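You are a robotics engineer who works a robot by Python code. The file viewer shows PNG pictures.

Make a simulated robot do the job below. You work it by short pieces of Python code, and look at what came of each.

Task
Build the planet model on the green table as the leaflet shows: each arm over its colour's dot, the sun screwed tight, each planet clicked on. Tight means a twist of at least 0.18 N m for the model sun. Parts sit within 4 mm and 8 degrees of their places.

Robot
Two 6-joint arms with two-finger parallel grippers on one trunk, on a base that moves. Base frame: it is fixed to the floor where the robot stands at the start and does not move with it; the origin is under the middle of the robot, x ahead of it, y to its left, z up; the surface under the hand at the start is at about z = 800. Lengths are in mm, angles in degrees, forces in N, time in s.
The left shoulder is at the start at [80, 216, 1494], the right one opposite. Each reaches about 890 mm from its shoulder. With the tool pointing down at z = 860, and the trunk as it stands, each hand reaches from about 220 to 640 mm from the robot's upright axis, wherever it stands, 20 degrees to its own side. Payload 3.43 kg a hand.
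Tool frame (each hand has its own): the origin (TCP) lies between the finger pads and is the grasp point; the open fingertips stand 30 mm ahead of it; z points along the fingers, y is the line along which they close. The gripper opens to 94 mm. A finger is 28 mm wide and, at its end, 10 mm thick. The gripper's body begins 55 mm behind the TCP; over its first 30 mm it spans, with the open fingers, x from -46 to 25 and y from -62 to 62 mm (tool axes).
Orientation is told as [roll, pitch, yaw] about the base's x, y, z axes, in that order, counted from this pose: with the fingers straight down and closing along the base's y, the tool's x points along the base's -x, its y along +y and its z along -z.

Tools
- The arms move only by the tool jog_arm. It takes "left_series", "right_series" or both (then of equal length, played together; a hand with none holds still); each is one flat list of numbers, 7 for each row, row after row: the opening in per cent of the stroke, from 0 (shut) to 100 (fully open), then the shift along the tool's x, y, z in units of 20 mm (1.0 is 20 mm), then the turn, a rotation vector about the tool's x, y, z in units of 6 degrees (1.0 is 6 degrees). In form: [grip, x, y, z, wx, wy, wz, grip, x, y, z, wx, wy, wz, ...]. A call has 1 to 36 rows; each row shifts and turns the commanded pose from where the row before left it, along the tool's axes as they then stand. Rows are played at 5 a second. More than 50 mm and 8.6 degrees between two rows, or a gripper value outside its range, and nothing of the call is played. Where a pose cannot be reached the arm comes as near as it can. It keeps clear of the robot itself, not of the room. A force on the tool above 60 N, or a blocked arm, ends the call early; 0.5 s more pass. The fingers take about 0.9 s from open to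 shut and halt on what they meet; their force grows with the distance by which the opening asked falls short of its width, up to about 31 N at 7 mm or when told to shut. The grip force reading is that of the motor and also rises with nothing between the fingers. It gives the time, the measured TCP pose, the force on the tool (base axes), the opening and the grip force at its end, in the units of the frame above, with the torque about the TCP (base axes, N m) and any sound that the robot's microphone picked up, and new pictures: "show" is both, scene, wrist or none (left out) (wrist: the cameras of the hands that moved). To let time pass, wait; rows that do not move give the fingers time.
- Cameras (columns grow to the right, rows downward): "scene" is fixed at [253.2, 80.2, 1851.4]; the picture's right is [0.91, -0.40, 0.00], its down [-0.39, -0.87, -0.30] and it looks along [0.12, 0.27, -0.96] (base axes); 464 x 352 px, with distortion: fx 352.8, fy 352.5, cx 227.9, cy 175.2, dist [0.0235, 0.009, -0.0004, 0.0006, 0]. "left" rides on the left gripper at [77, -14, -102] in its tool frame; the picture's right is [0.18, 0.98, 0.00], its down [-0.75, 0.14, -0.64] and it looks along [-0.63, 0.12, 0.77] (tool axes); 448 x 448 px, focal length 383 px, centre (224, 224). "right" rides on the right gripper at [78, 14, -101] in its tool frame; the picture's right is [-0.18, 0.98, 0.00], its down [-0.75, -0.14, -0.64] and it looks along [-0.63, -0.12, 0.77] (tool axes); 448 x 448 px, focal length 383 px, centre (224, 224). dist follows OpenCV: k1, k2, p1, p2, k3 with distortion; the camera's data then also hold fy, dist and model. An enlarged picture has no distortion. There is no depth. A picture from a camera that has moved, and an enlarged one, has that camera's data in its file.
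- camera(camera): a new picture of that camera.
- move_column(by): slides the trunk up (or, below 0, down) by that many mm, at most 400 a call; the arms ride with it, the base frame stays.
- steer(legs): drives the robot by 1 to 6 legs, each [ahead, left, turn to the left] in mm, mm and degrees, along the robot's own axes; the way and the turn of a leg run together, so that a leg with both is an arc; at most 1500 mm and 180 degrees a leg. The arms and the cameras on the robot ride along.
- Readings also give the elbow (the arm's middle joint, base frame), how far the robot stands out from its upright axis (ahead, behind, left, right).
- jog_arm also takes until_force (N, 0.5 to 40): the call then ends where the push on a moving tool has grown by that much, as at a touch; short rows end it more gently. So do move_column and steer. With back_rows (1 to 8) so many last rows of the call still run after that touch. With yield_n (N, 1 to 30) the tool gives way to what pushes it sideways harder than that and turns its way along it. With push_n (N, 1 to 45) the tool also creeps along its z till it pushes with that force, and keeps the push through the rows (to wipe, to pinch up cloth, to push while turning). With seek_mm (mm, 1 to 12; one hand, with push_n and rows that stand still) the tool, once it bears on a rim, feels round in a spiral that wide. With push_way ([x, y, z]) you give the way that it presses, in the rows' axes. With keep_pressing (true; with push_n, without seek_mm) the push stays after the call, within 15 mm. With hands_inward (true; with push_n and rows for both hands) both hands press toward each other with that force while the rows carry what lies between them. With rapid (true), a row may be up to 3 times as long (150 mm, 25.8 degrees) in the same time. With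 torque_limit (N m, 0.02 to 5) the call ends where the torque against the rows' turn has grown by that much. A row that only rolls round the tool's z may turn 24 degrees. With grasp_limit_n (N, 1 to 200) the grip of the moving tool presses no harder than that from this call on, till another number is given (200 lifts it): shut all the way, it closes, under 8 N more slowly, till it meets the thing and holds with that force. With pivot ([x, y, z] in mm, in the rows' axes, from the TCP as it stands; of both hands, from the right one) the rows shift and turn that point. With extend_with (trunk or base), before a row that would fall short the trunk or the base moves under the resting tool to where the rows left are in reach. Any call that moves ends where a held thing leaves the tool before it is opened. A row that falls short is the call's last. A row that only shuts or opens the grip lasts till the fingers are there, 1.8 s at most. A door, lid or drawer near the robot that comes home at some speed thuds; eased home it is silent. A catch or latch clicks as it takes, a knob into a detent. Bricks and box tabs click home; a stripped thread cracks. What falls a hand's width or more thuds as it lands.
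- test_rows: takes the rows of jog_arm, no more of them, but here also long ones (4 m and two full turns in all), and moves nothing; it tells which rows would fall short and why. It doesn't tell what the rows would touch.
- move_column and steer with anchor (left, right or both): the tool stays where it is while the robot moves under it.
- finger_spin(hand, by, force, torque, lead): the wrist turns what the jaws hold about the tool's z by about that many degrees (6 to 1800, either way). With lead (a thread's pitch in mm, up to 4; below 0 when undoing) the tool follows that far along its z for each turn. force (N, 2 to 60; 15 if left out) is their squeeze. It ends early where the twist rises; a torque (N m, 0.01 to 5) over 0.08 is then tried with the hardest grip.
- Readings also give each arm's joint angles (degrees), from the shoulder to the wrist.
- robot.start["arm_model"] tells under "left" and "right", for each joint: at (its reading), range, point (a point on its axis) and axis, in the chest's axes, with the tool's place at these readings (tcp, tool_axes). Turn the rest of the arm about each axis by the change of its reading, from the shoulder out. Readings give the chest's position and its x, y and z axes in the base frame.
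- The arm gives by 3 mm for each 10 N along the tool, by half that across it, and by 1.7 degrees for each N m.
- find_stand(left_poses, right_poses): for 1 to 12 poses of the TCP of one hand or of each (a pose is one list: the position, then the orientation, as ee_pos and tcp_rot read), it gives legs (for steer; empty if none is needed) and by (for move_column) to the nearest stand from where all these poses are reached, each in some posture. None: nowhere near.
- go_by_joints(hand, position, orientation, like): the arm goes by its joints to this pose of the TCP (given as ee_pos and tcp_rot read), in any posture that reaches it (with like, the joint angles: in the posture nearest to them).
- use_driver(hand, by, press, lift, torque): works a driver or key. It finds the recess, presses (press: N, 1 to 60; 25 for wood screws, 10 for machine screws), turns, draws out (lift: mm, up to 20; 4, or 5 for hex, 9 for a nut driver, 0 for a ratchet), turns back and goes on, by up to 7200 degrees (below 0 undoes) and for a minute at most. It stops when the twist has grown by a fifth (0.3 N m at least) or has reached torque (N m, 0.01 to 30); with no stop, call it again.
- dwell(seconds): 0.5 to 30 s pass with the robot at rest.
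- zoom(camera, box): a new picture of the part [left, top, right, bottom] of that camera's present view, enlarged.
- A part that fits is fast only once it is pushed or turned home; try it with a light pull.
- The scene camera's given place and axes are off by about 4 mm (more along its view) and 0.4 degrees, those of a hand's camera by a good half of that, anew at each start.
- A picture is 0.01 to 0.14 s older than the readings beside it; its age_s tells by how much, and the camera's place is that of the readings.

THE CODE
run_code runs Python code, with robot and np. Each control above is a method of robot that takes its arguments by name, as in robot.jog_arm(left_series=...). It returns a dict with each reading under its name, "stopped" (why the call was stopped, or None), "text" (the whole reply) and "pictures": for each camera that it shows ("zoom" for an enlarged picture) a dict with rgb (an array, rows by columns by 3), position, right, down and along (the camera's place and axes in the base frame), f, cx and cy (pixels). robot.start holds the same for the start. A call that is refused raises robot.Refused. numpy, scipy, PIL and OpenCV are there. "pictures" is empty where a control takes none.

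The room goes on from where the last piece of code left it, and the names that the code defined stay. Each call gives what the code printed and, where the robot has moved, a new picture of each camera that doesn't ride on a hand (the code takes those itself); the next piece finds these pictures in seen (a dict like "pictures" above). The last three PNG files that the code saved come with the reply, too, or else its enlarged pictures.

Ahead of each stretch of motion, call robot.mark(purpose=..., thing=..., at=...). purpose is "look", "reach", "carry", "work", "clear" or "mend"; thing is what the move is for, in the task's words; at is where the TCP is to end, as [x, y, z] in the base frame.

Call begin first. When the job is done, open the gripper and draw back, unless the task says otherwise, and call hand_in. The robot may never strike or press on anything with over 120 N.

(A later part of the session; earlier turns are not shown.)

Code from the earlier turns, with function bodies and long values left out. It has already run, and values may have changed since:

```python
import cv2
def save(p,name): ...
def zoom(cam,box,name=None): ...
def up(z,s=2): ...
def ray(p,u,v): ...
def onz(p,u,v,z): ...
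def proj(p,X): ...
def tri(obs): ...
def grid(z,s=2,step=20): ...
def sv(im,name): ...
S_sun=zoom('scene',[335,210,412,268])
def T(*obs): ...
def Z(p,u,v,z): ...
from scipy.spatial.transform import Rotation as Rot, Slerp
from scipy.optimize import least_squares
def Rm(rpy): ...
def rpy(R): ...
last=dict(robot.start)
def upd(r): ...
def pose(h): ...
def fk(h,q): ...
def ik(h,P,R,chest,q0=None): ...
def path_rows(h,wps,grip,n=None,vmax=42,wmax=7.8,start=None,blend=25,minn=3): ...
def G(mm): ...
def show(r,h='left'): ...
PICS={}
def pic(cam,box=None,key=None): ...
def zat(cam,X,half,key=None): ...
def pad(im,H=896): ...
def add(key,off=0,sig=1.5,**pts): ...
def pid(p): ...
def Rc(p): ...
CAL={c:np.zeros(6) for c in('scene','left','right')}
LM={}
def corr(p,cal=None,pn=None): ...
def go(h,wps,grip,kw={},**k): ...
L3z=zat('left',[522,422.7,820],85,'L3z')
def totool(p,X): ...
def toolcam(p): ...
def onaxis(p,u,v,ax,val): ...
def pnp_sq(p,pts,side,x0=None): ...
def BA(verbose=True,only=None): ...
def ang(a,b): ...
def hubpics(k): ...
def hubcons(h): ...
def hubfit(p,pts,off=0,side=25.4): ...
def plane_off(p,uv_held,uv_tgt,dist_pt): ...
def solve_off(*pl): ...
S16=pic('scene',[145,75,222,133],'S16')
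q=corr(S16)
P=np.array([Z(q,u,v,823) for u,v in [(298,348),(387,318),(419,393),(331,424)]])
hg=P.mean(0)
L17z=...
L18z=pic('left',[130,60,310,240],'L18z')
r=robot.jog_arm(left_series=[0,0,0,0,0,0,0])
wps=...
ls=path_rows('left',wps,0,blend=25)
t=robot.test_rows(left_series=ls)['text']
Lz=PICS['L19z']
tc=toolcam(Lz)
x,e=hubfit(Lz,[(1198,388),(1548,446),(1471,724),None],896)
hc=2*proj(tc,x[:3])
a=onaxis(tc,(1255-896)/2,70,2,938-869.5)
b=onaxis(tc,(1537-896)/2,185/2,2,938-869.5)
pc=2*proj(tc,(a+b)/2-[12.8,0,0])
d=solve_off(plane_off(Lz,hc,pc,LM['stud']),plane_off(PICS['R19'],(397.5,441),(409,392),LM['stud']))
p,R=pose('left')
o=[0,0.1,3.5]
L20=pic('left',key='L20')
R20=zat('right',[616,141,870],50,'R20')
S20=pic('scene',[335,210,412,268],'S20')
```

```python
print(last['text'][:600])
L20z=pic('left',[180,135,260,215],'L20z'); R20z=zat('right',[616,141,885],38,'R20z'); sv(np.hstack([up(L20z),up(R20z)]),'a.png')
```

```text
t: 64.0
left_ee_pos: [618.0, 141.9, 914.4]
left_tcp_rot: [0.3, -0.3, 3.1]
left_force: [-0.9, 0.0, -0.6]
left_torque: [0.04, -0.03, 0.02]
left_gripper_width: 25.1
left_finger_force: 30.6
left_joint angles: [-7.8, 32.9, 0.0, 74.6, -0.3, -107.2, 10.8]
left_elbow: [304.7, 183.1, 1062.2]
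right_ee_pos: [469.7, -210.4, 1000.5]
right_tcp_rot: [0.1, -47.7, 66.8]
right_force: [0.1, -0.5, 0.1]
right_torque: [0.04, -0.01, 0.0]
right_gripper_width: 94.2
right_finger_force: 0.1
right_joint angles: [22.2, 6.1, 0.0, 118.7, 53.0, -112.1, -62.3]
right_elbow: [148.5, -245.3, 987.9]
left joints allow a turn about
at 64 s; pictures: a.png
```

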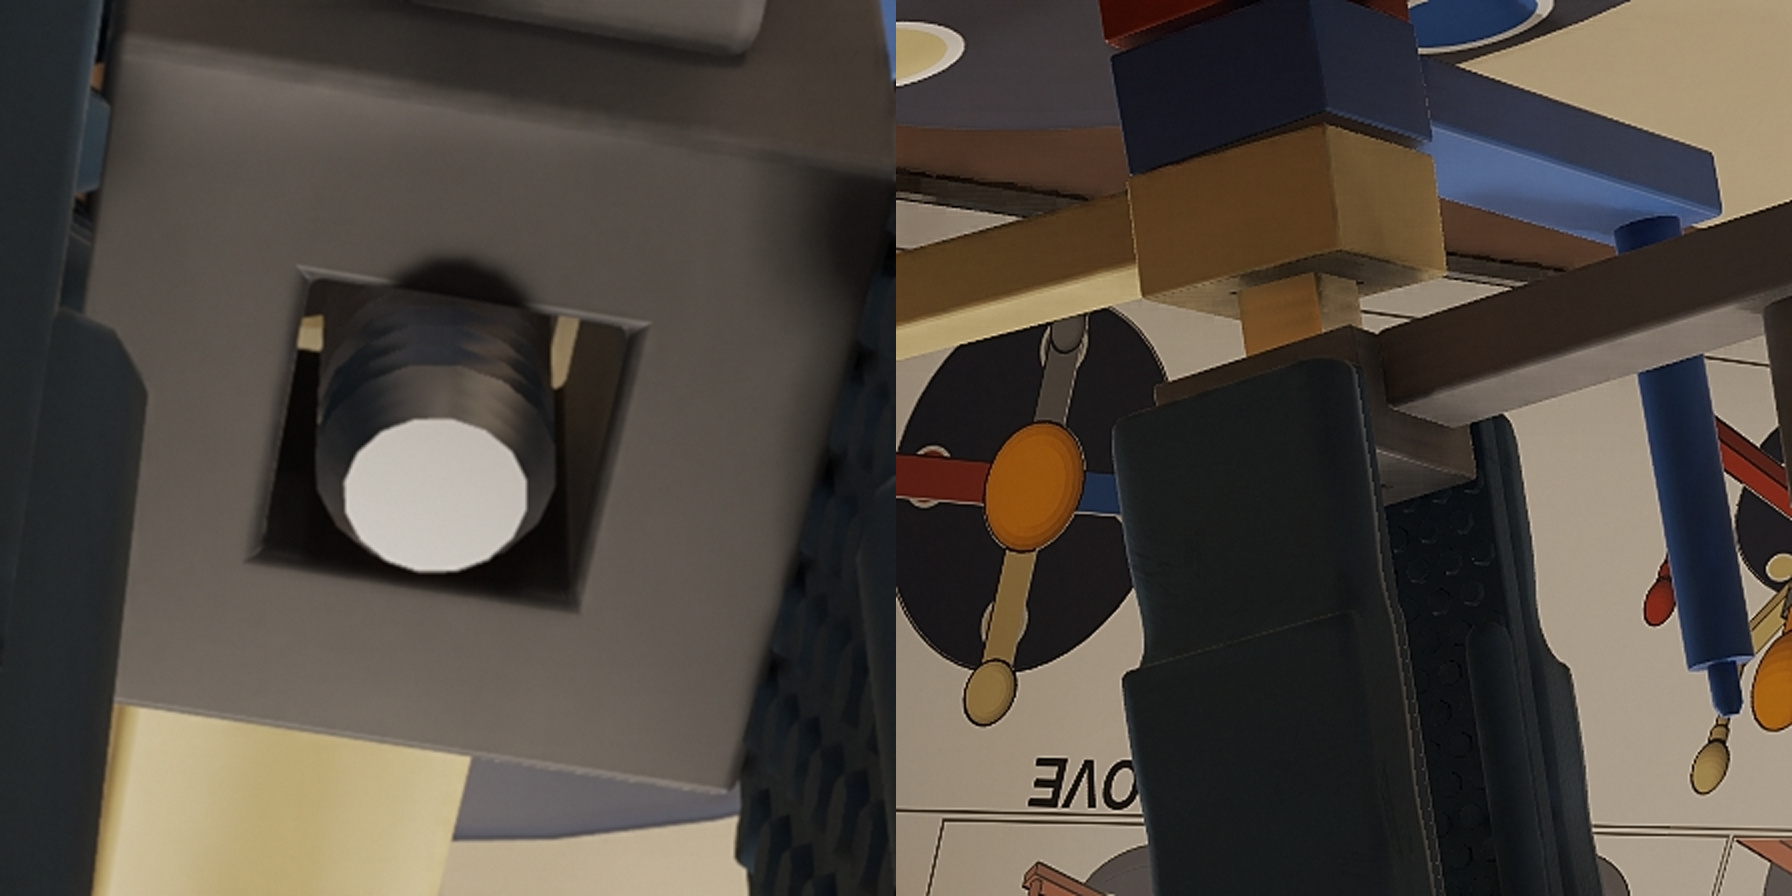

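```python
p,R=pose('left')
go('left',[(p+[-0.3,0,-13],None)],0,kw=dict(until_force=9),vmax=4)
L21=pic('left',key='L21'); R21=zat('right',[616,141,870],50,'R21'); sv(np.hstack([up(L21),up(R21)]),'a.png')
```

```text
t 65.4 stopped None | [617.7, 142.7, 905.3] [0.2, -0.5, 3.2] F [2.2, -0.1, 2.7] T [-0.07, -0.03, 0.0] w 25.1 30.7 chest z 1344.5 q [-7.8, 32.3, 0.0, 73.6, -0.2, -105.4, 10.8]
   extra {"left joints allow a turn about the tool's z of": [180.0, -160.0]}
at 65 s; pictures: scene, a.png
```

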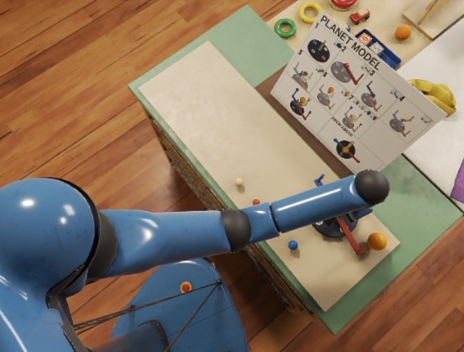

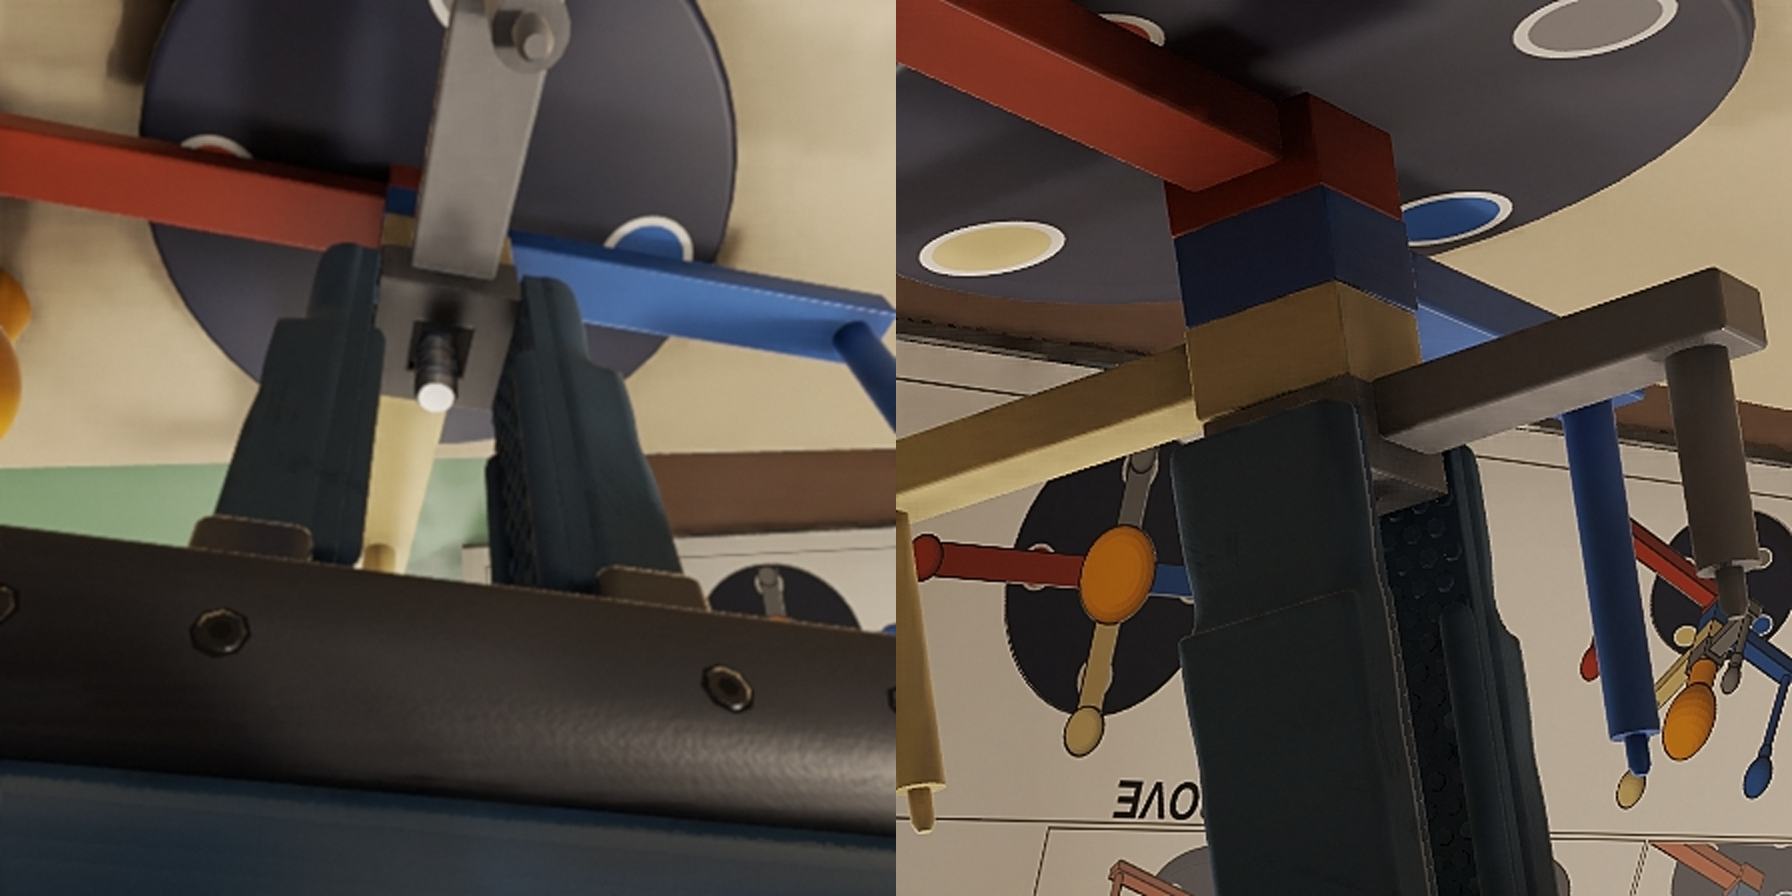

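```python
robot.mark(purpose='clear',thing='grey arm',at=[617,141,958])
r=robot.jog_arm(left_series=[G(40),0,0,0,0,0,0]); show(r)
p,R=pose('left'); s=LM['sun']; print(s)
wps=[([p[0],p[1],960],None),([s[0],s[1],955],[0,0,3]),([s[0],s[1],915],[0,0,3])]
ls=path_rows('left',wps,G(70),blend=22); t=robot.test_rows(left_series=ls)['text']; print(len(ls)//7,t)
if t.startswith('every'):
    robot.mark(purpose='reach',thing='sun',at=[s[0],s[1],863])
    go('left',wps,G(70),blend=22,vmax=35)
    L22=pic('left',key='L22'); R22=zat('right',[640,90,870],110,'R22'); R22z=zat('right',[616,141,885],38,'R22z')
    sv(np.hstack([up(L22),up(R22)]),'a.png'); sv(up(R22z),'b.png')
```

```text
t 66.2 stopped None | [615.9, 142.5, 901.4] [0.4, 0.0, 3.1] F [-0.5, 0.2, 0.4] T [0.01, 0.01, -0.03] w 39.9 0.0 chest z 1344.4 q [-7.8, 32.5, 0.0, 73.0, -0.4, -105.5, 10.8]
   extra {'left_mean force': [0.8, -0.79, 1.24], 'right_mean force': [-0.05, 0.26, 0.14], "left joints allow a turn about the tool's z of": [180.0, -160.0]}
[678.01  20.03 850.34]
9 every row is in reach
t 68.7 stopped None | [680.6, 18.4, 916.0] [0.0, -0.5, 3.1] F [0.0, 0.3, 0.0] T [0.01, 0.0, -0.03] w 70.4 0.0 chest z 1344.4 q [-18.3, 53.3, 0.0, 37.2, -0.3, -90.1, 21.3]
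   extra {"left joints allow a turn about the tool's z of": [190.0, -150.0]}
at 69 s; pictures: scene, a.png, b.png
```

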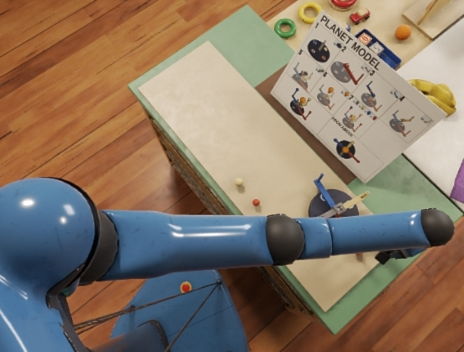

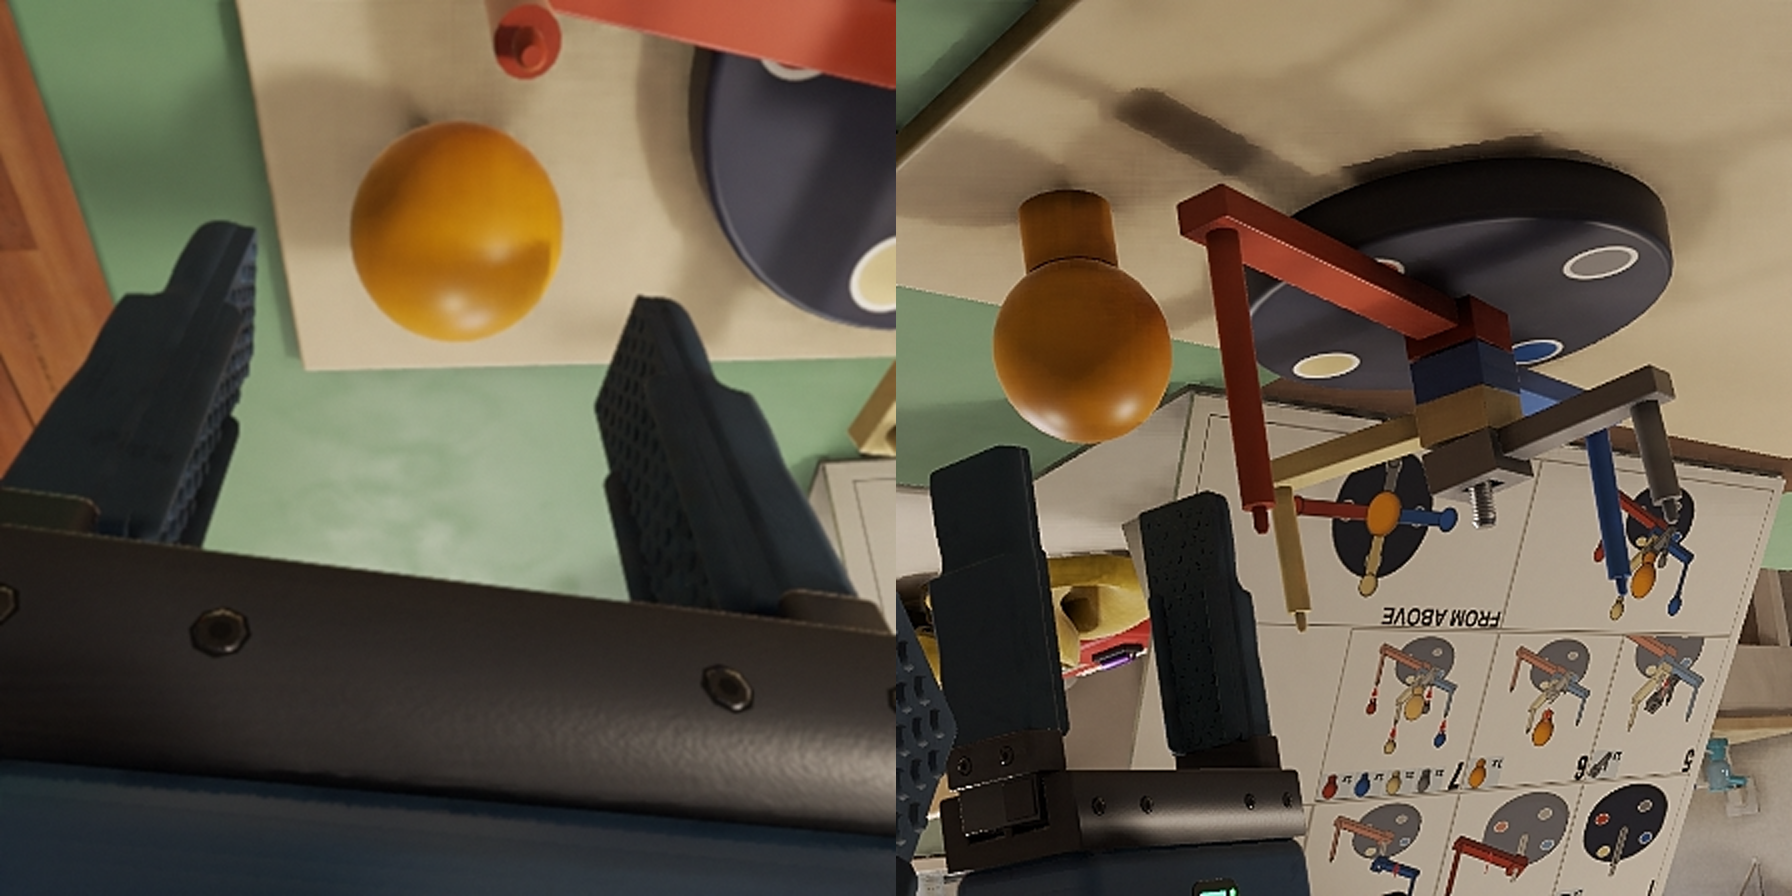

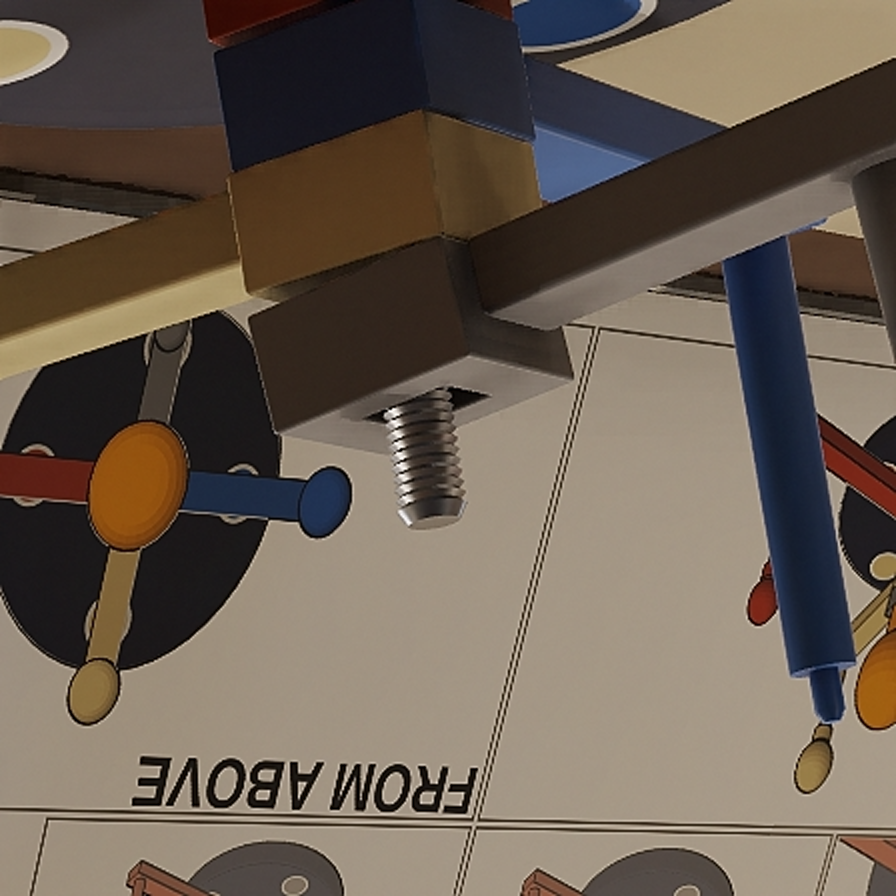

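```python
from scipy.ndimage import map_coordinates, gaussian_filter
def sphere(p,U,V,Rr,w=0.12,dbg=None,arcs=None):
    """edge fit of a ball; U,V,Rr in doubled pixels. returns centre pixel (doubled), half angle"""
    im=cv2.cvtColor(p['rgb'].astype(np.uint8),cv2.COLOR_RGB2LAB).astype(float); im=gaussian_filter(im,(0.7,0.7,0))*[0.6,1,1]
    d0=np.array([U/2-p['cx'],V/2-p['cy'],p['f']]); L=np.linalg.norm(d0); d0/=L; al=Rr/2/L
    for it,ww in enumerate((w,w/3)):
        e1=np.cross([0,1,0],d0); e1/=np.linalg.norm(e1); e2=np.cross(d0,e1); D=[];PX=[]
        for th in np.arange(0,360,3):
            if arcs and not any(a<=th<=b for a,b in arcs): continue
            t=np.radians(th); a=al*np.linspace(1-ww,1+ww,81)
            d=np.outer(np.cos(a),d0)+np.outer(np.sin(a),np.cos(t)*e1+np.sin(t)*e2)
            u=p['cx']+p['f']*d[:,0]/d[:,2]; v=p['cy']+p['f']*d[:,1]/d[:,2]
            if u.min()<1 or v.min()<1 or u.max()>im.shape[1]-1 or v.max()>im.shape[0]-1: continue
            pr=np.array([map_coordinates(im[...,c],[v-.5,u-.5],order=3,prefilter=False) for c in range(3)]); g=np.linalg.norm(np.gradient(pr,axis=1),axis=0); i=g.argmax()
            if 2<i<78: D.append(d[i]); PX.append((u[i],v[i]))
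        D=np.array(D)
        def f(x):
            c=np.array([x[0],x[1],1]); c/=np.linalg.norm(c); return (np.arccos(D@c)-x[2])*p['f']
        s=least_squares(f,[d0[0]/d0[2],d0[1]/d0[2],al],loss='cauchy',f_scale=0.7 if it else 1.5,x_scale=1/p['f'])
        d0=np.array([s.x[0],s.x[1],1]); d0/=np.linalg.norm(d0); al=s.x[2]
    inl=np.abs(s.fun)<1
    if dbg is not None:
        for (u,v),k in zip(PX,inl): cv2.circle(dbg,(int(2*u),int(2*v)),1,(0,255,0) if k else (255,0,255),-1)
    return 2*np.array([p['cx']+p['f']*s.x[0],p['cy']+p['f']*s.x[1]]),al,int(inl.sum())
def ball_tool(p,c,al,r):
    o,d=ray(toolcam(p),c[0]/2,c[1]/2); return o+d*r/np.sin(al)
RAD={}
for n,k,U,V,Rr in [('sun','R2s',632,526,158),('sun','R22',186,351,86),('sun','S_sun',509,382,109),('pB','R2p',186,283,96),('pG','R2p',411,380,55),('pR','R2p',594,493,61),('pC','R2p',742,584,64),('pC','S_pl1',288,151,52),('pR','S_pl1',496,396,44),('pG','S_pl1',711,650,36),('pB','S_pl2',518,488,59),('pB','R0s',638,205,105)]:
    c,al,ni=sphere(PICS[k],U,V,Rr); r_=np.sin(al)*np.linalg.norm(corr(PICS[k])['position']-LM[n]); print(n,k,c,round(r_,2),ni); RAD.setdefault(n,[]).append(r_)
RAD={k:float(np.mean(v)) for k,v in RAD.items()}
L22z=pic('left',[160,50,300,190],'L22z'); dbg=up(L22z).copy()
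c,al,ni=sphere(L22z,(457/2-160)*6.4,(232/2-50)*6.4,105*3.2,dbg=dbg); x=ball_tool(L22z,c,al,RAD['sun']); print(c,ni,x)
print(onaxis(toolcam(L22z),c[0]/2,c[1]/2,2,915.5-850.3)); sv(dbg,'a.png')
```

```text
sun R2s [633.4  529.15] 24.87 118
sun R22 [187.48 352.72] 24.71 116
sun S_sun [509.25 381.79] 24.8 117
pB R2p [184.97 284.39] 13.92 119
pG R2p [411.25 380.71] 8.93 112
pR R2p [594.03 493.84] 10.93 118
pC R2p [740.84 584.61] 12.92 89
pC S_pl1 [287.46 151.32] 12.99 119
pR S_pl1 [496.03 396.29] 10.74 120
pG S_pl1 [711.42 650.07] 8.63 106
pB S_pl2 [518.21 488.12] 13.7 117
pB R0s [637.68 207.24] 13.84 119
[436.05 434.42] 113 [ 0.94  2.79 65.19]
[ 0.94  2.79 65.2 ]
at 69 s; pictures: a.png
```

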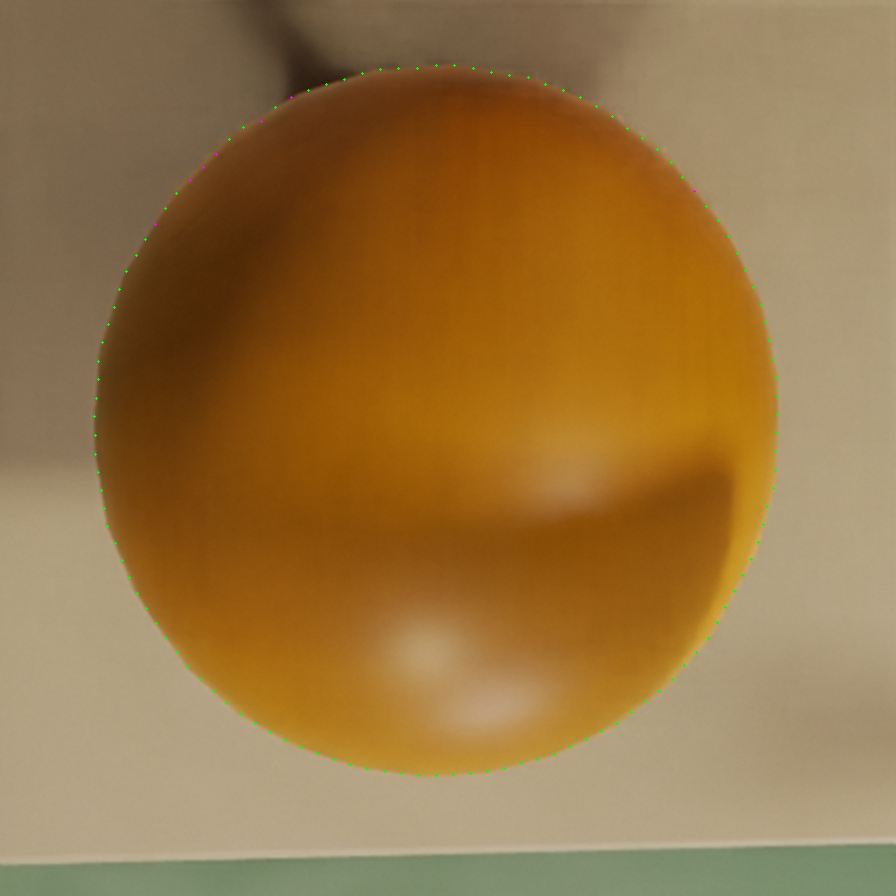

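```python
tc=toolcam(L3z); print(tc['position'],onaxis(tc,(1681-896)/2,286/2,2,30),onaxis(tc,(1577-896)/2,585/2,2,30))
p,R=pose('left'); d=R@(x-[0.3,0.7,0])+[0,0,13]; print(d)
go('left',[(p+[d[0],d[1],-12],[0,-0.2,3.1])],G(70),vmax=10)
r=robot.move_column(by=float(d[2]+12)); show(r); show(r,'right')
L23z=pic('left',[130,90,310,270],'L23z'); dbg=up(L23z).copy()
c0=2*proj(toolcam(L23z),[0.3,0.7,13]); c,al,ni=sphere(L23z,*c0,2*L23z['f']*24.8/138,dbg=dbg); x=ball_tool(L23z,c,al,RAD['sun']); print(c,ni,x)
R23=zat('right',LM['sun'],60,'R23'); sv(np.hstack([dbg,up(R23)]),'a.png')
```

```text
[  78.13  -13.15 -101.46] [13.8  24.92 30.  ] [-13.48  24.49  30.  ]
[ -0.19   2.09 -52.19]
t 69.8 stopped None | [680.7, 22.2, 904.1] [-0.3, -0.3, 3.0] F [-0.4, -0.2, 0.2] T [-0.04, 0.03, 0.02] w 70.4 0.0 chest z 1344.4 q [-17.7, 53.5, 0.0, 34.4, 0.2, -87.6, 20.8]
   extra {"left joints allow a turn about the tool's z of": [190.0, -150.0]}
t 71.0 stopped None | [680.6, 22.8, 864.9] [-0.2, 0.0, 3.1] F [-0.7, -0.2, 0.2] T [0.03, 0.0, -0.02] w 70.4 0.1 chest z 1303.4 q [-17.8, 53.6, 0.0, 34.3, 0.2, -87.8, 20.8]
t 71.0 stopped None | [469.7, -210.5, 961.7] [0.0, -47.8, 66.9] F [0.0, -0.1, 0.1] T [-0.02, -0.01, -0.02] w 94.2 0.0 chest z 1303.4 q [22.2, 6.1, 0.0, 118.8, 53.0, -112.1, -62.3]
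[441.54 449.8 ] 96 [ 1.89 -1.17 14.76]
at 71 s; pictures: scene, a.png
```

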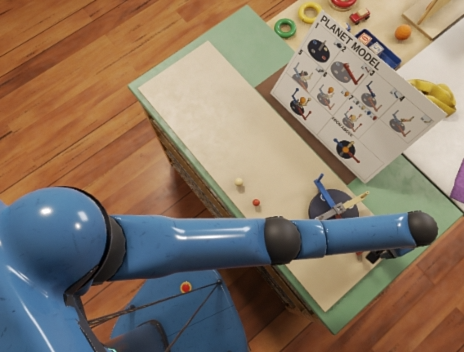

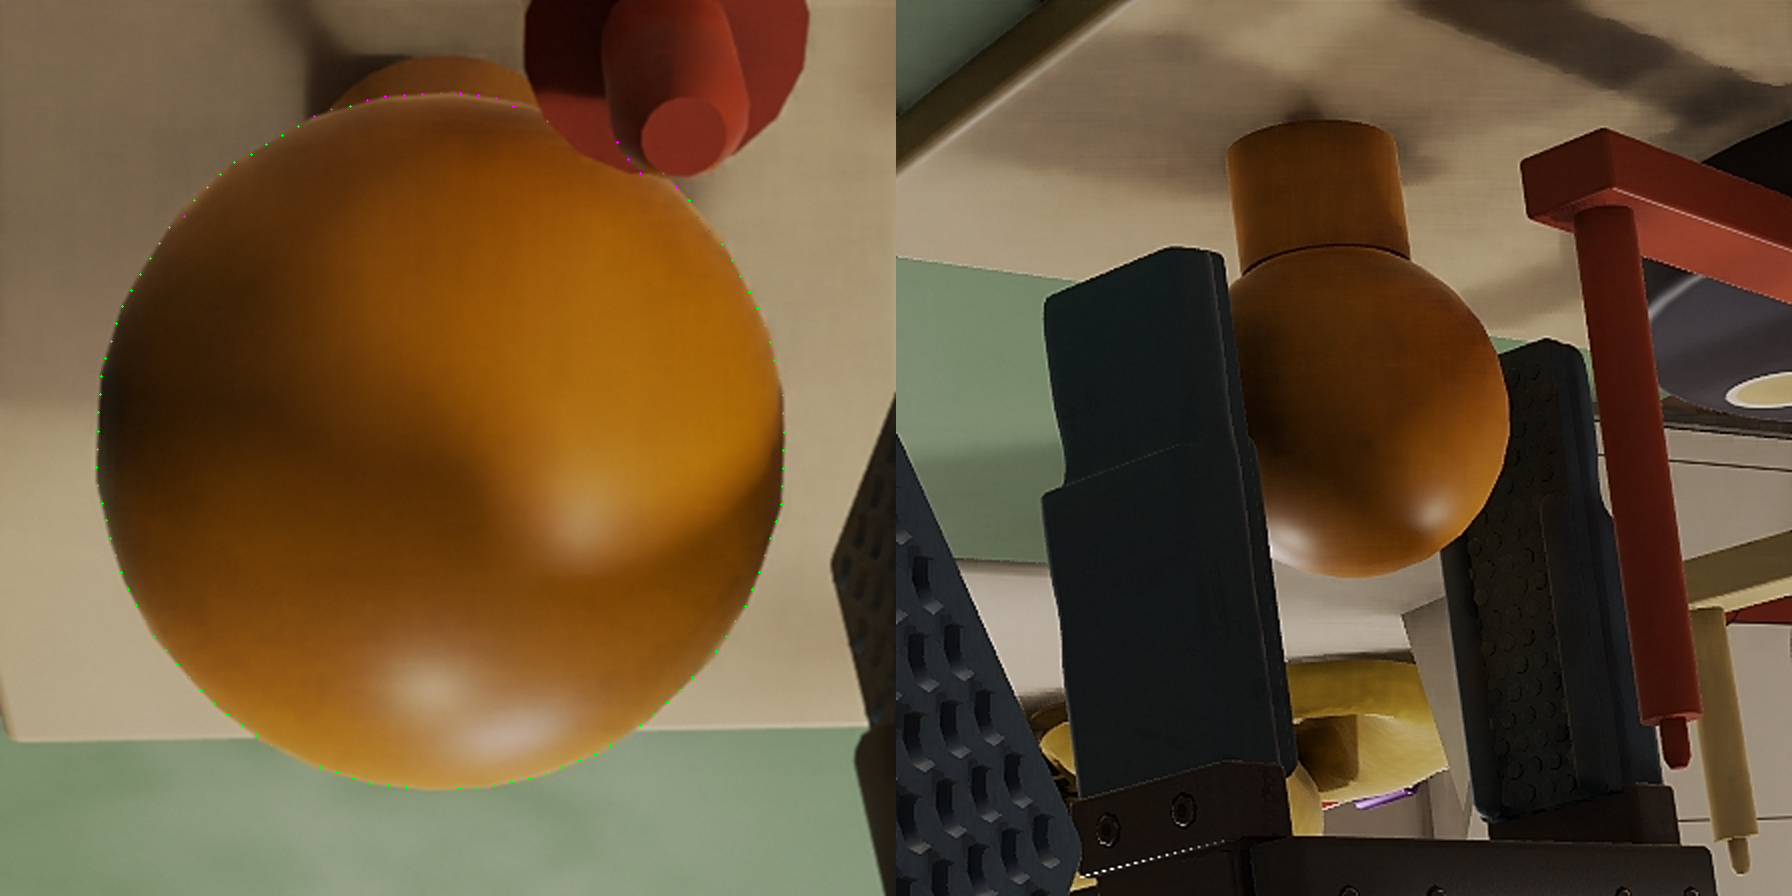

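```python
p,R=pose('left'); d=R@(x-[0.3,0.6,14]); print(d)
go('left',[(p+d,None)],G(58),vmax=10)
def ballpic(n,z,key,box=[130,90,310,270],arcs=None):
    P=pic('left',box,key); dbg=up(P).copy(); X=np.array([0.3,0.7,z]); tc=toolcam(P)
    c,al,ni=sphere(P,*(2*proj(tc,X)),2*P['f']*RAD[n]/np.linalg.norm(X-tc['position']),dbg=dbg,w=0.2,arcs=arcs); x=ball_tool(P,c,al,RAD[n]); print('ball px',c,ni,'tool',x)
    return x,c,dbg
x,c,dbg=ballpic('sun',14,'L24z'); sv(dbg,'a.png')
```

```text
[-1.49 -1.86 -0.75]
t 72.3 stopped None | [678.3, 20.9, 862.3] [-0.2, 0.0, 3.1] F [-0.3, -1.0, 0.9] T [0.0, 0.0, 0.01] w 58.2 0.0 chest z 1303.4 q [-17.9, 53.4, 0.0, 34.4, 0.2, -87.7, 21.0]
   extra {"left joints allow a turn about the tool's z of": [190.0, -150.0]}
ball px [457.38 487.81] 93 tool [ 0.06 -0.04 12.55]
at 72 s; pictures: scene, a.png
```

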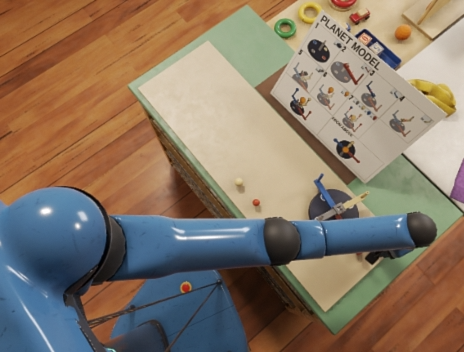

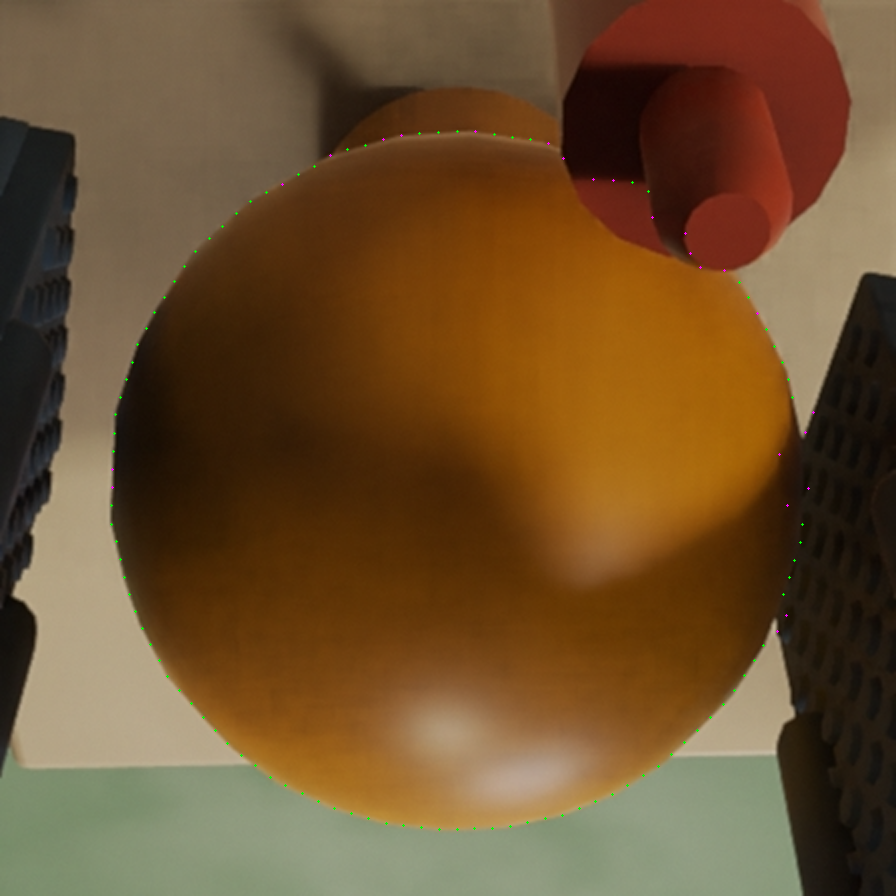

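```python
r=robot.jog_arm(left_series=[G(52),0,0,0,0,0,0, G(46),0,0,0,0,0,0, 0,0,0,0,0,0,0]); show(r)
x,c,dbg=ballpic('sun',13,'L25z')
assert 46<r['left_gripper_width']<52
robot.mark(purpose='carry',thing='sun',at=[617.5,141.8,950])
r=robot.move_column(by=41); show(r)
p,R=pose('left')
wps=[([p[0],p[1],962],None),([622,133,963],[0,0,140]),([617.5,141.5,958],[0,0,150])]
ls=path_rows('left',wps,0,blend=22); t=robot.test_rows(left_series=ls)['text']; print(len(ls)//7,t)
if t.startswith('every'):
    go('left',wps,0,blend=22)
    x,c,dbg2=ballpic('sun',13,'L26z',[130,60,310,240]); L26=pic('left',key='L26'); R26=zat('right',[616,141,915],50,'R26')
    sv(np.hstack([up(L26),dbg2]),'a.png'); sv(np.hstack([dbg,up(R26)]),'b.png')
```

```text
t 73.3 stopped None | [679.3, 21.1, 863.3] [-0.3, 0.0, 3.0] F [-0.4, 0.3, 0.7] T [0.03, 0.03, 0.0] w 48.2 30.5 chest z 1303.4 q [-17.9, 53.8, 0.0, 33.6, 0.2, -87.3, 21.0]
   extra {'left_mean force': [-0.22, 0.09, 0.05], 'right_mean force': [-0.22, 0.08, -0.18], "left joints allow a turn about the tool's z of": [190.0, -150.0]}
ball px [445.4 477.6] 68 tool [ 1.47  0.33 12.73]
t 74.5 stopped None | [679.8, 21.8, 904.2] [-0.3, 0.1, 3.0] F [0.3, 0.1, -0.7] T [0.01, -0.01, -0.01] w 48.2 31.0 chest z 1344.4 q [-17.9, 53.6, 0.0, 34.1, 0.2, -87.6, 21.0]
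23 every row is in reach
t 79.5 stopped None | [615.7, 140.9, 959.4] [0.0, -0.1, 150.0] F [-0.5, -0.4, -1.3] T [-0.01, -0.01, 0.01] w 48.2 30.9 chest z 1344.4 q [-8.0, 34.6, 0.0, 79.7, 0.0, -114.2, 158.0]
   extra {"left joints allow a turn about the tool's z of": [330.0, -10.0]}
ball px [445.85 626.04] 52 tool [ 1.29  2.45 14.23]
at 79 s; pictures: scene, a.png, b.png
```

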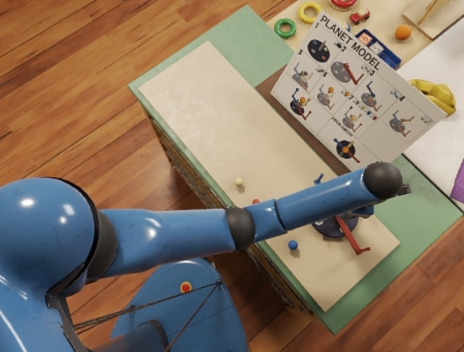

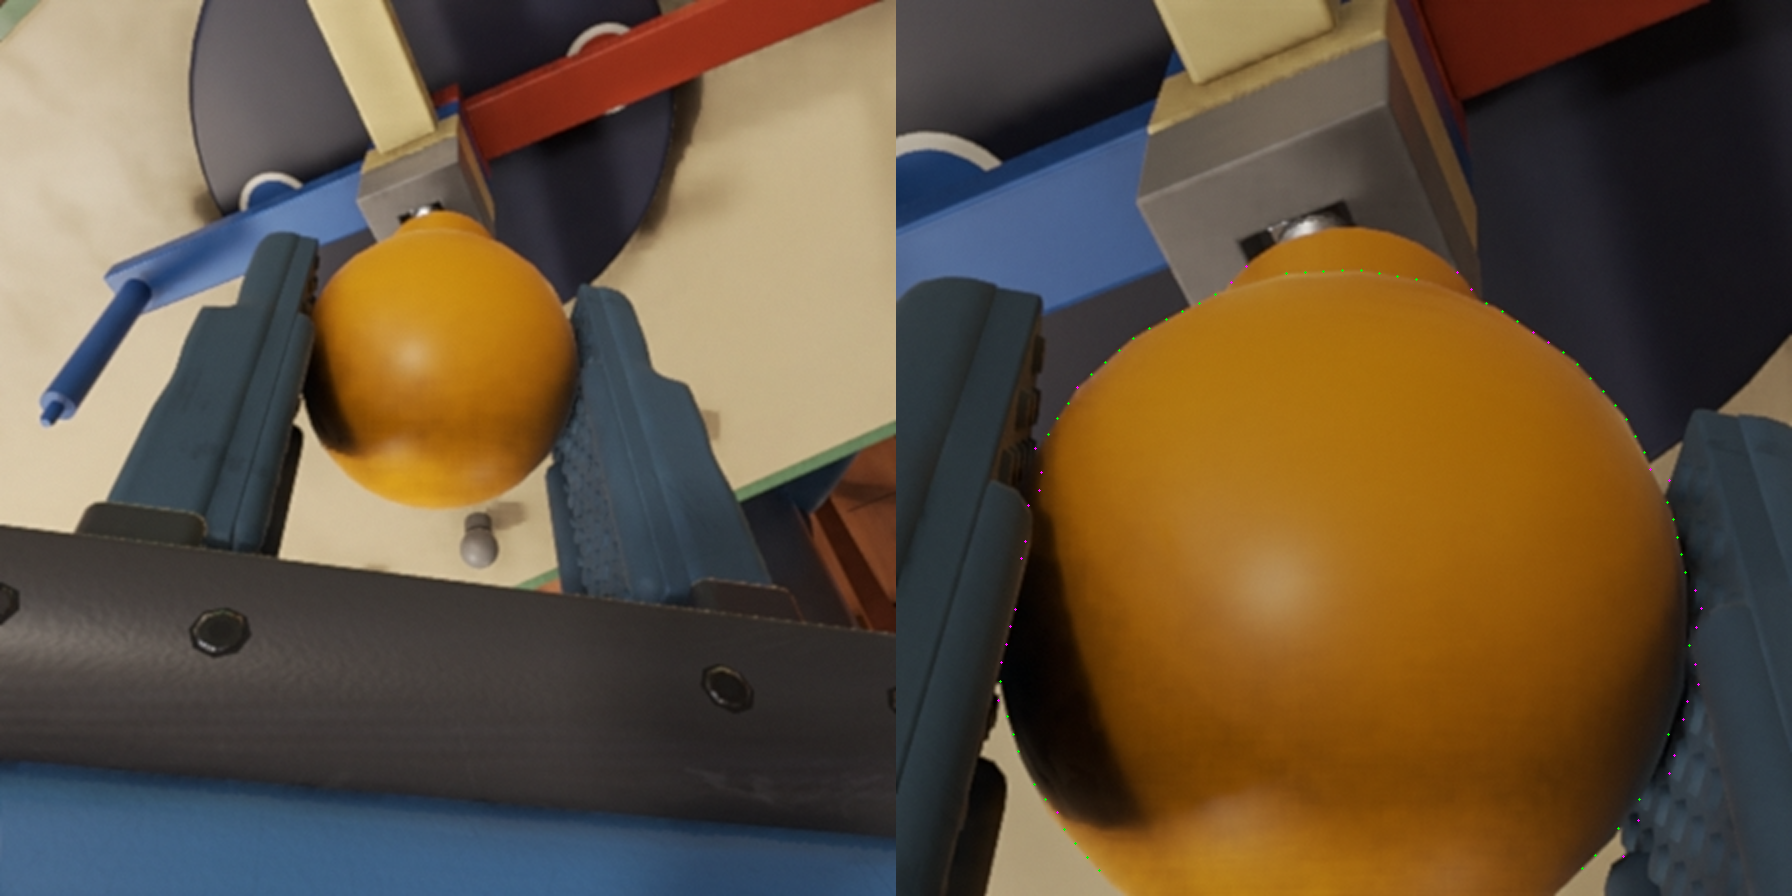

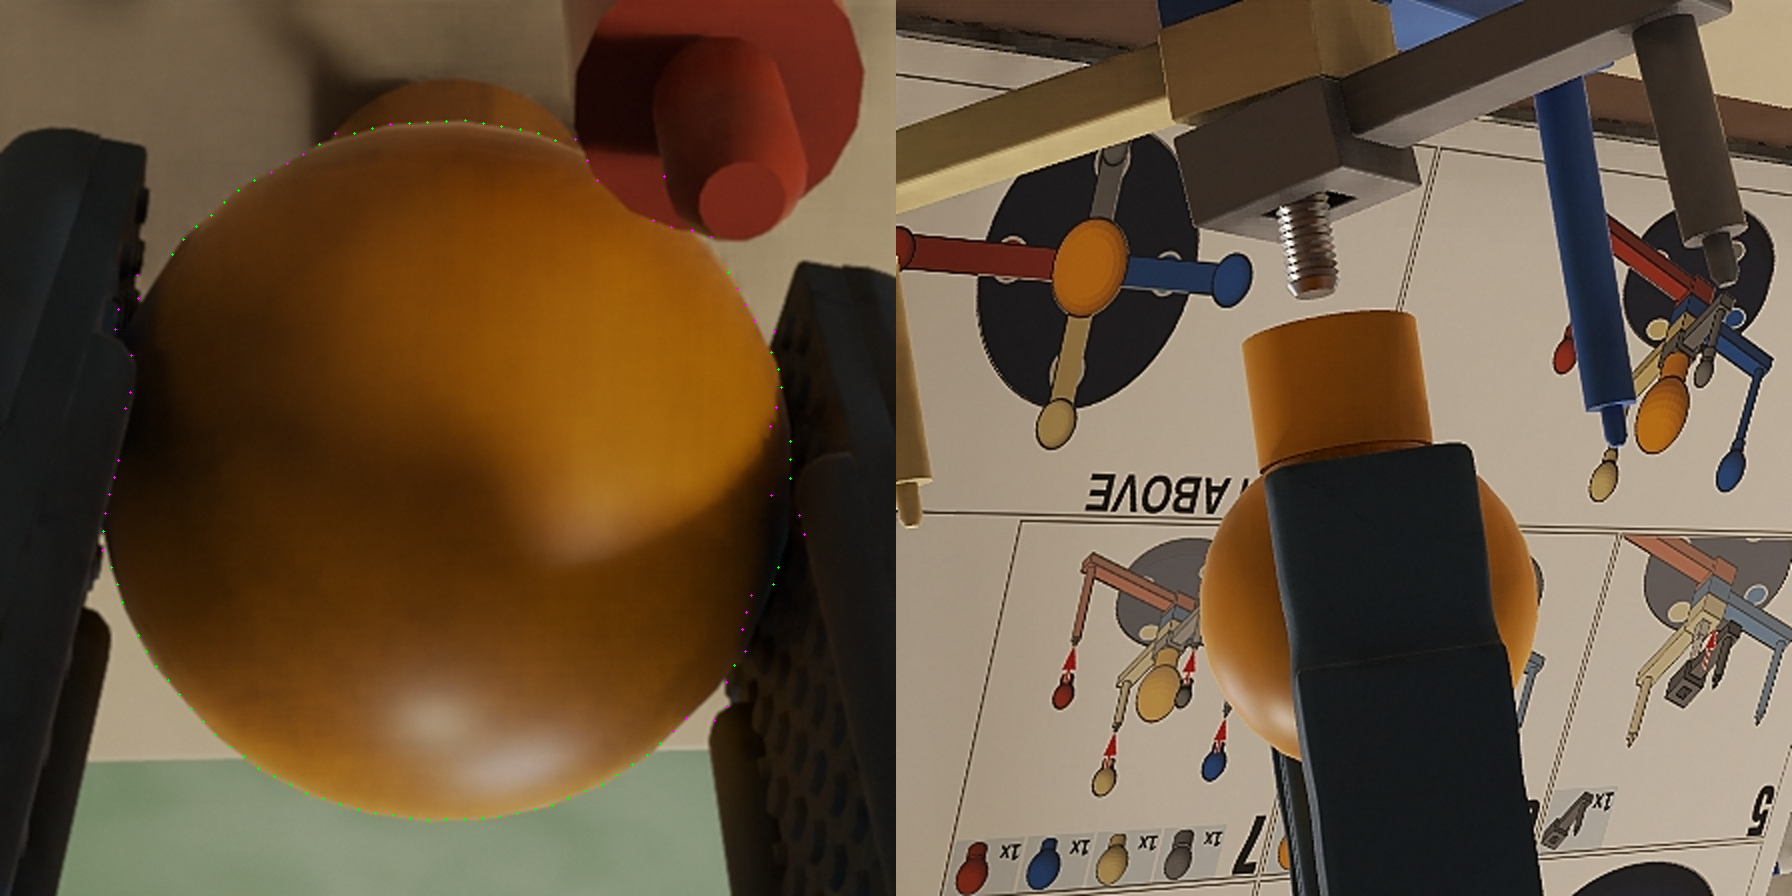

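```python
rows=[]
for k,p in PICS.items():
    if p['cam']=='left':
        t,R=p['tcp']; rows.append(np.r_[R.T@(p['position']-t),Rot.from_matrix(R.T@Rc(p)).as_rotvec()])
rows=np.array(rows); NOM=np.median(rows,0); print(NOM,rows.std(0)); print(rows[:,:3].T)
def toolcam(p):
    R=Rot.from_rotvec(NOM[3:]).as_matrix(); c=CAL['left']; pos=NOM[:3]+R@c[:3]; R=R@Rot.from_rotvec(np.radians(c[3:])).as_matrix()
    q=dict(p); q.update(position=pos,right=R[:,0],down=R[:,1],along=R[:,2]); return q
x,c,dbg=ballpic('sun',13,'L26y',arcs=[(40,150),(215,255),(290,340)])
L26s=pic('left',[175,70,250,145],'L26s'); R26s=zat('right',[617,141,903],38,'R26s'); sv(np.hstack([up(L26s),up(R26s)]),'a.png')
```

```text
[  77.62  -14.73 -101.83   -0.58   -0.48    1.33] [1.05 1.23 0.91 0.   0.   0.  ]
[[  76.42   76.42   76.15   76.15   77.07   77.07   78.03   78.03   77.62
    77.71   77.71   79.78   79.78   77.63   79.34   77.37   77.37   77.71
    77.71   79.11   79.11   77.46   76.06   76.06   76.56   76.56   76.35
    76.35   77.64   76.49   76.49   77.72   78.36   78.36   75.9    75.9
    77.85   76.26   76.26   78.21   77.95   78.46   78.15   78.15]
 [ -14.8   -14.8   -16.01  -16.01  -14.82  -14.82  -15.16  -15.16  -14.56
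   -13.12  -13.12  -15.23  -15.23  -14.32  -15.04  -16.44  -16.44  -14.26
   -14.26  -11.81  -11.81  -14.24  -13.04  -13.04  -12.84  -12.84  -15.42
   -15.42  -15.7   -13.6   -13.6   -12.91  -14.25  -14.25  -14.65  -14.65
   -15.78  -15.95  -15.95  -15.15  -15.86  -14.85  -12.54  -12.54]
 [-101.83 -101.83 -101.16 -101.16 -102.38 -102.38 -101.55 -101.55 -101.45
  -101.03 -101.03 -102.28 -102.28 -100.5  -103.17 -102.89 -102.89 -102.18
  -102.18 -101.78 -101.78 -100.06 -102.56 -102.56 -100.98 -100.98 -101.31
  -101.31 -100.96 -101.4  -101.4  -102.07 -102.06 -102.06 -102.18 -102.18
  -100.74 -104.67 -104.67 -102.65 -102.25 -102.42 -101.24 -101.24]]
ball px [445.29 477.31] 58 tool [ 0.43  0.08 13.28]
at 79 s; pictures: a.png
```

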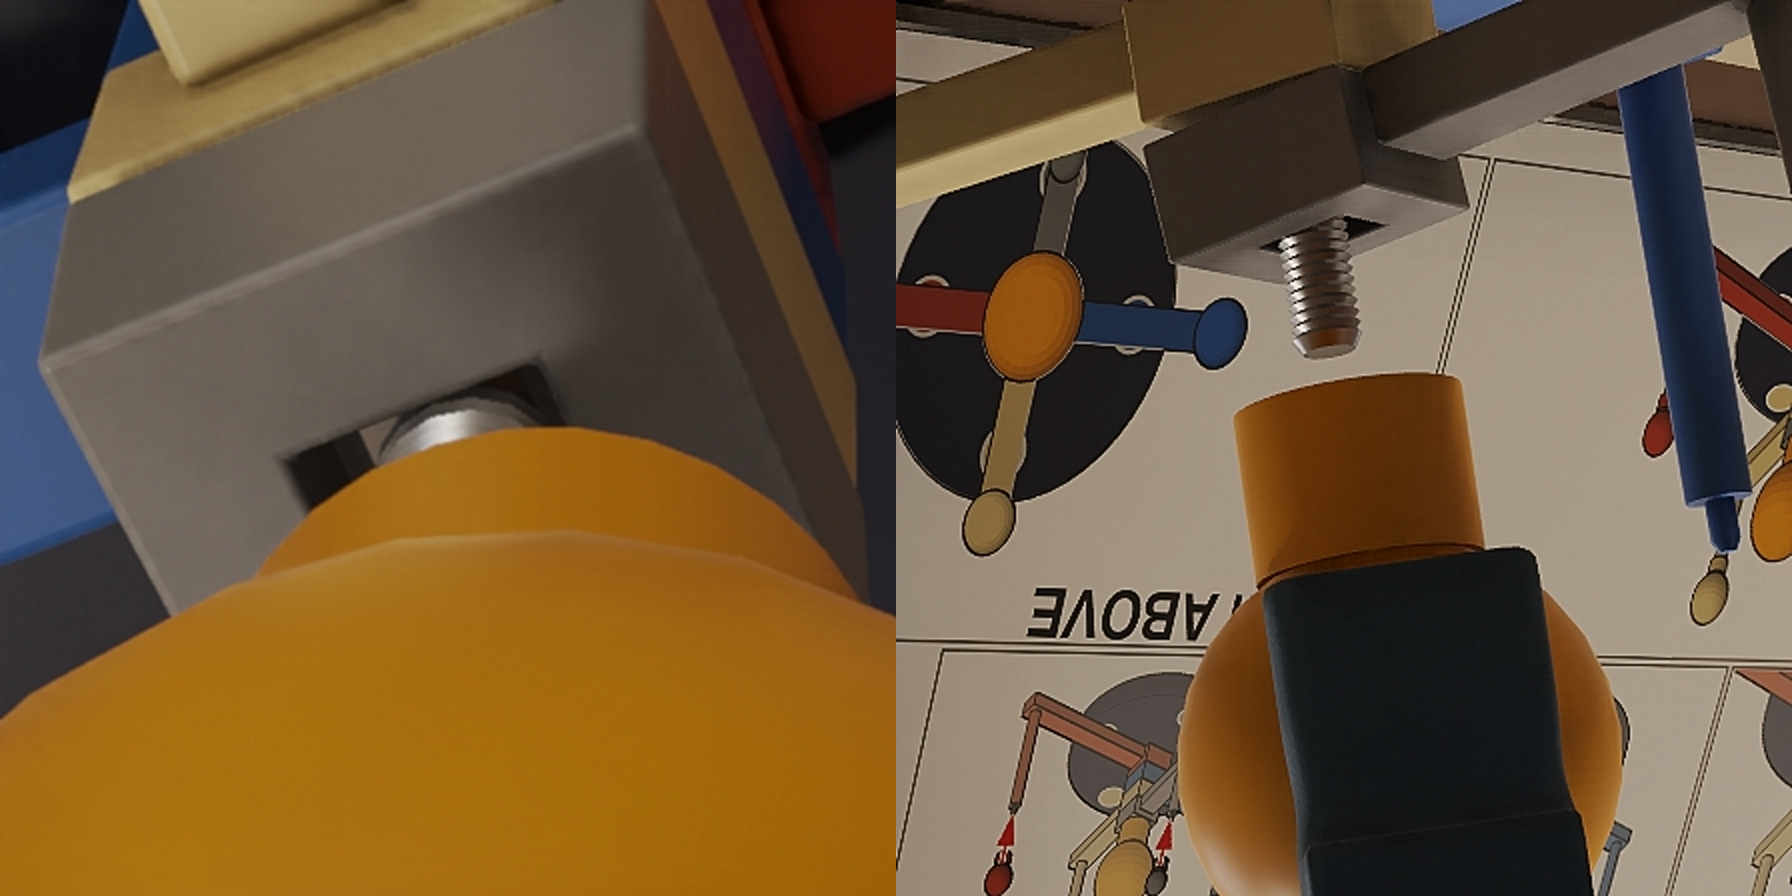

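```python
def circ(p,pts,z,r=None,off=0):
    tc=toolcam(p); P=np.array([onaxis(tc,(u-off)/2,v/2,2,z)[:2] for u,v in pts])
    s=least_squares(lambda x:np.linalg.norm(P-x[:2],axis=1)-(x[2] if r is None else r),[*(P.mean(0)-[3,0]),r or 8]); return np.r_[s.x[:2],z],s.x[2],np.abs(s.fun).max()
nk=circ(L26s,[(256,579),(320,507),(400,459),(480,433),(565,426),(640,440),(720,475),(790,530),(850,597)],54); print(nk)
hc=2*proj(toolcam(L26s),nk[0])
d=solve_off(plane_off(L26s,hc,(470,480),LM['stud']),plane_off(R26s,((1234+1461)/2-896,(419+382)/2),(1330-896,350),LM['stud'])); print(d)
```

```text
(array([ 0.84,  0.22, 54.  ]), np.float64(12.498053195127396), np.float64(0.14167582237551102))
  plane [-0.37 -0.93] -3.26 z held,target [905.4 881.3]
  plane [-0.91  0.42] -1.15 z held,target [903.2 897.1]
[2.43 2.55]
at 79 s; pictures: none, as the robot has not moved
```

```python
p,R=pose('left')
go('left',[(p+[2.3,2.3,-4.5],None)],0,vmax=5)
L27s=pic('left',[175,70,250,145],'L27s'); R27s=zat('right',[617,141,903],38,'R27s'); sv(np.hstack([up(L27s),up(R27s)]),'a.png')
```

```text
t 80.7 stopped None | [617.6, 142.9, 954.3] [0.0, 0.0, 150.0] F [-0.8, 0.1, -0.4] T [-0.02, 0.01, -0.01] w 48.2 30.6 chest z 1344.4 q [-7.7, 34.6, 0.0, 78.7, 0.0, -113.3, 157.6]
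   extra {"left joints allow a turn about the tool's z of": [330.0, -10.0]}
at 81 s; pictures: scene, a.png
```

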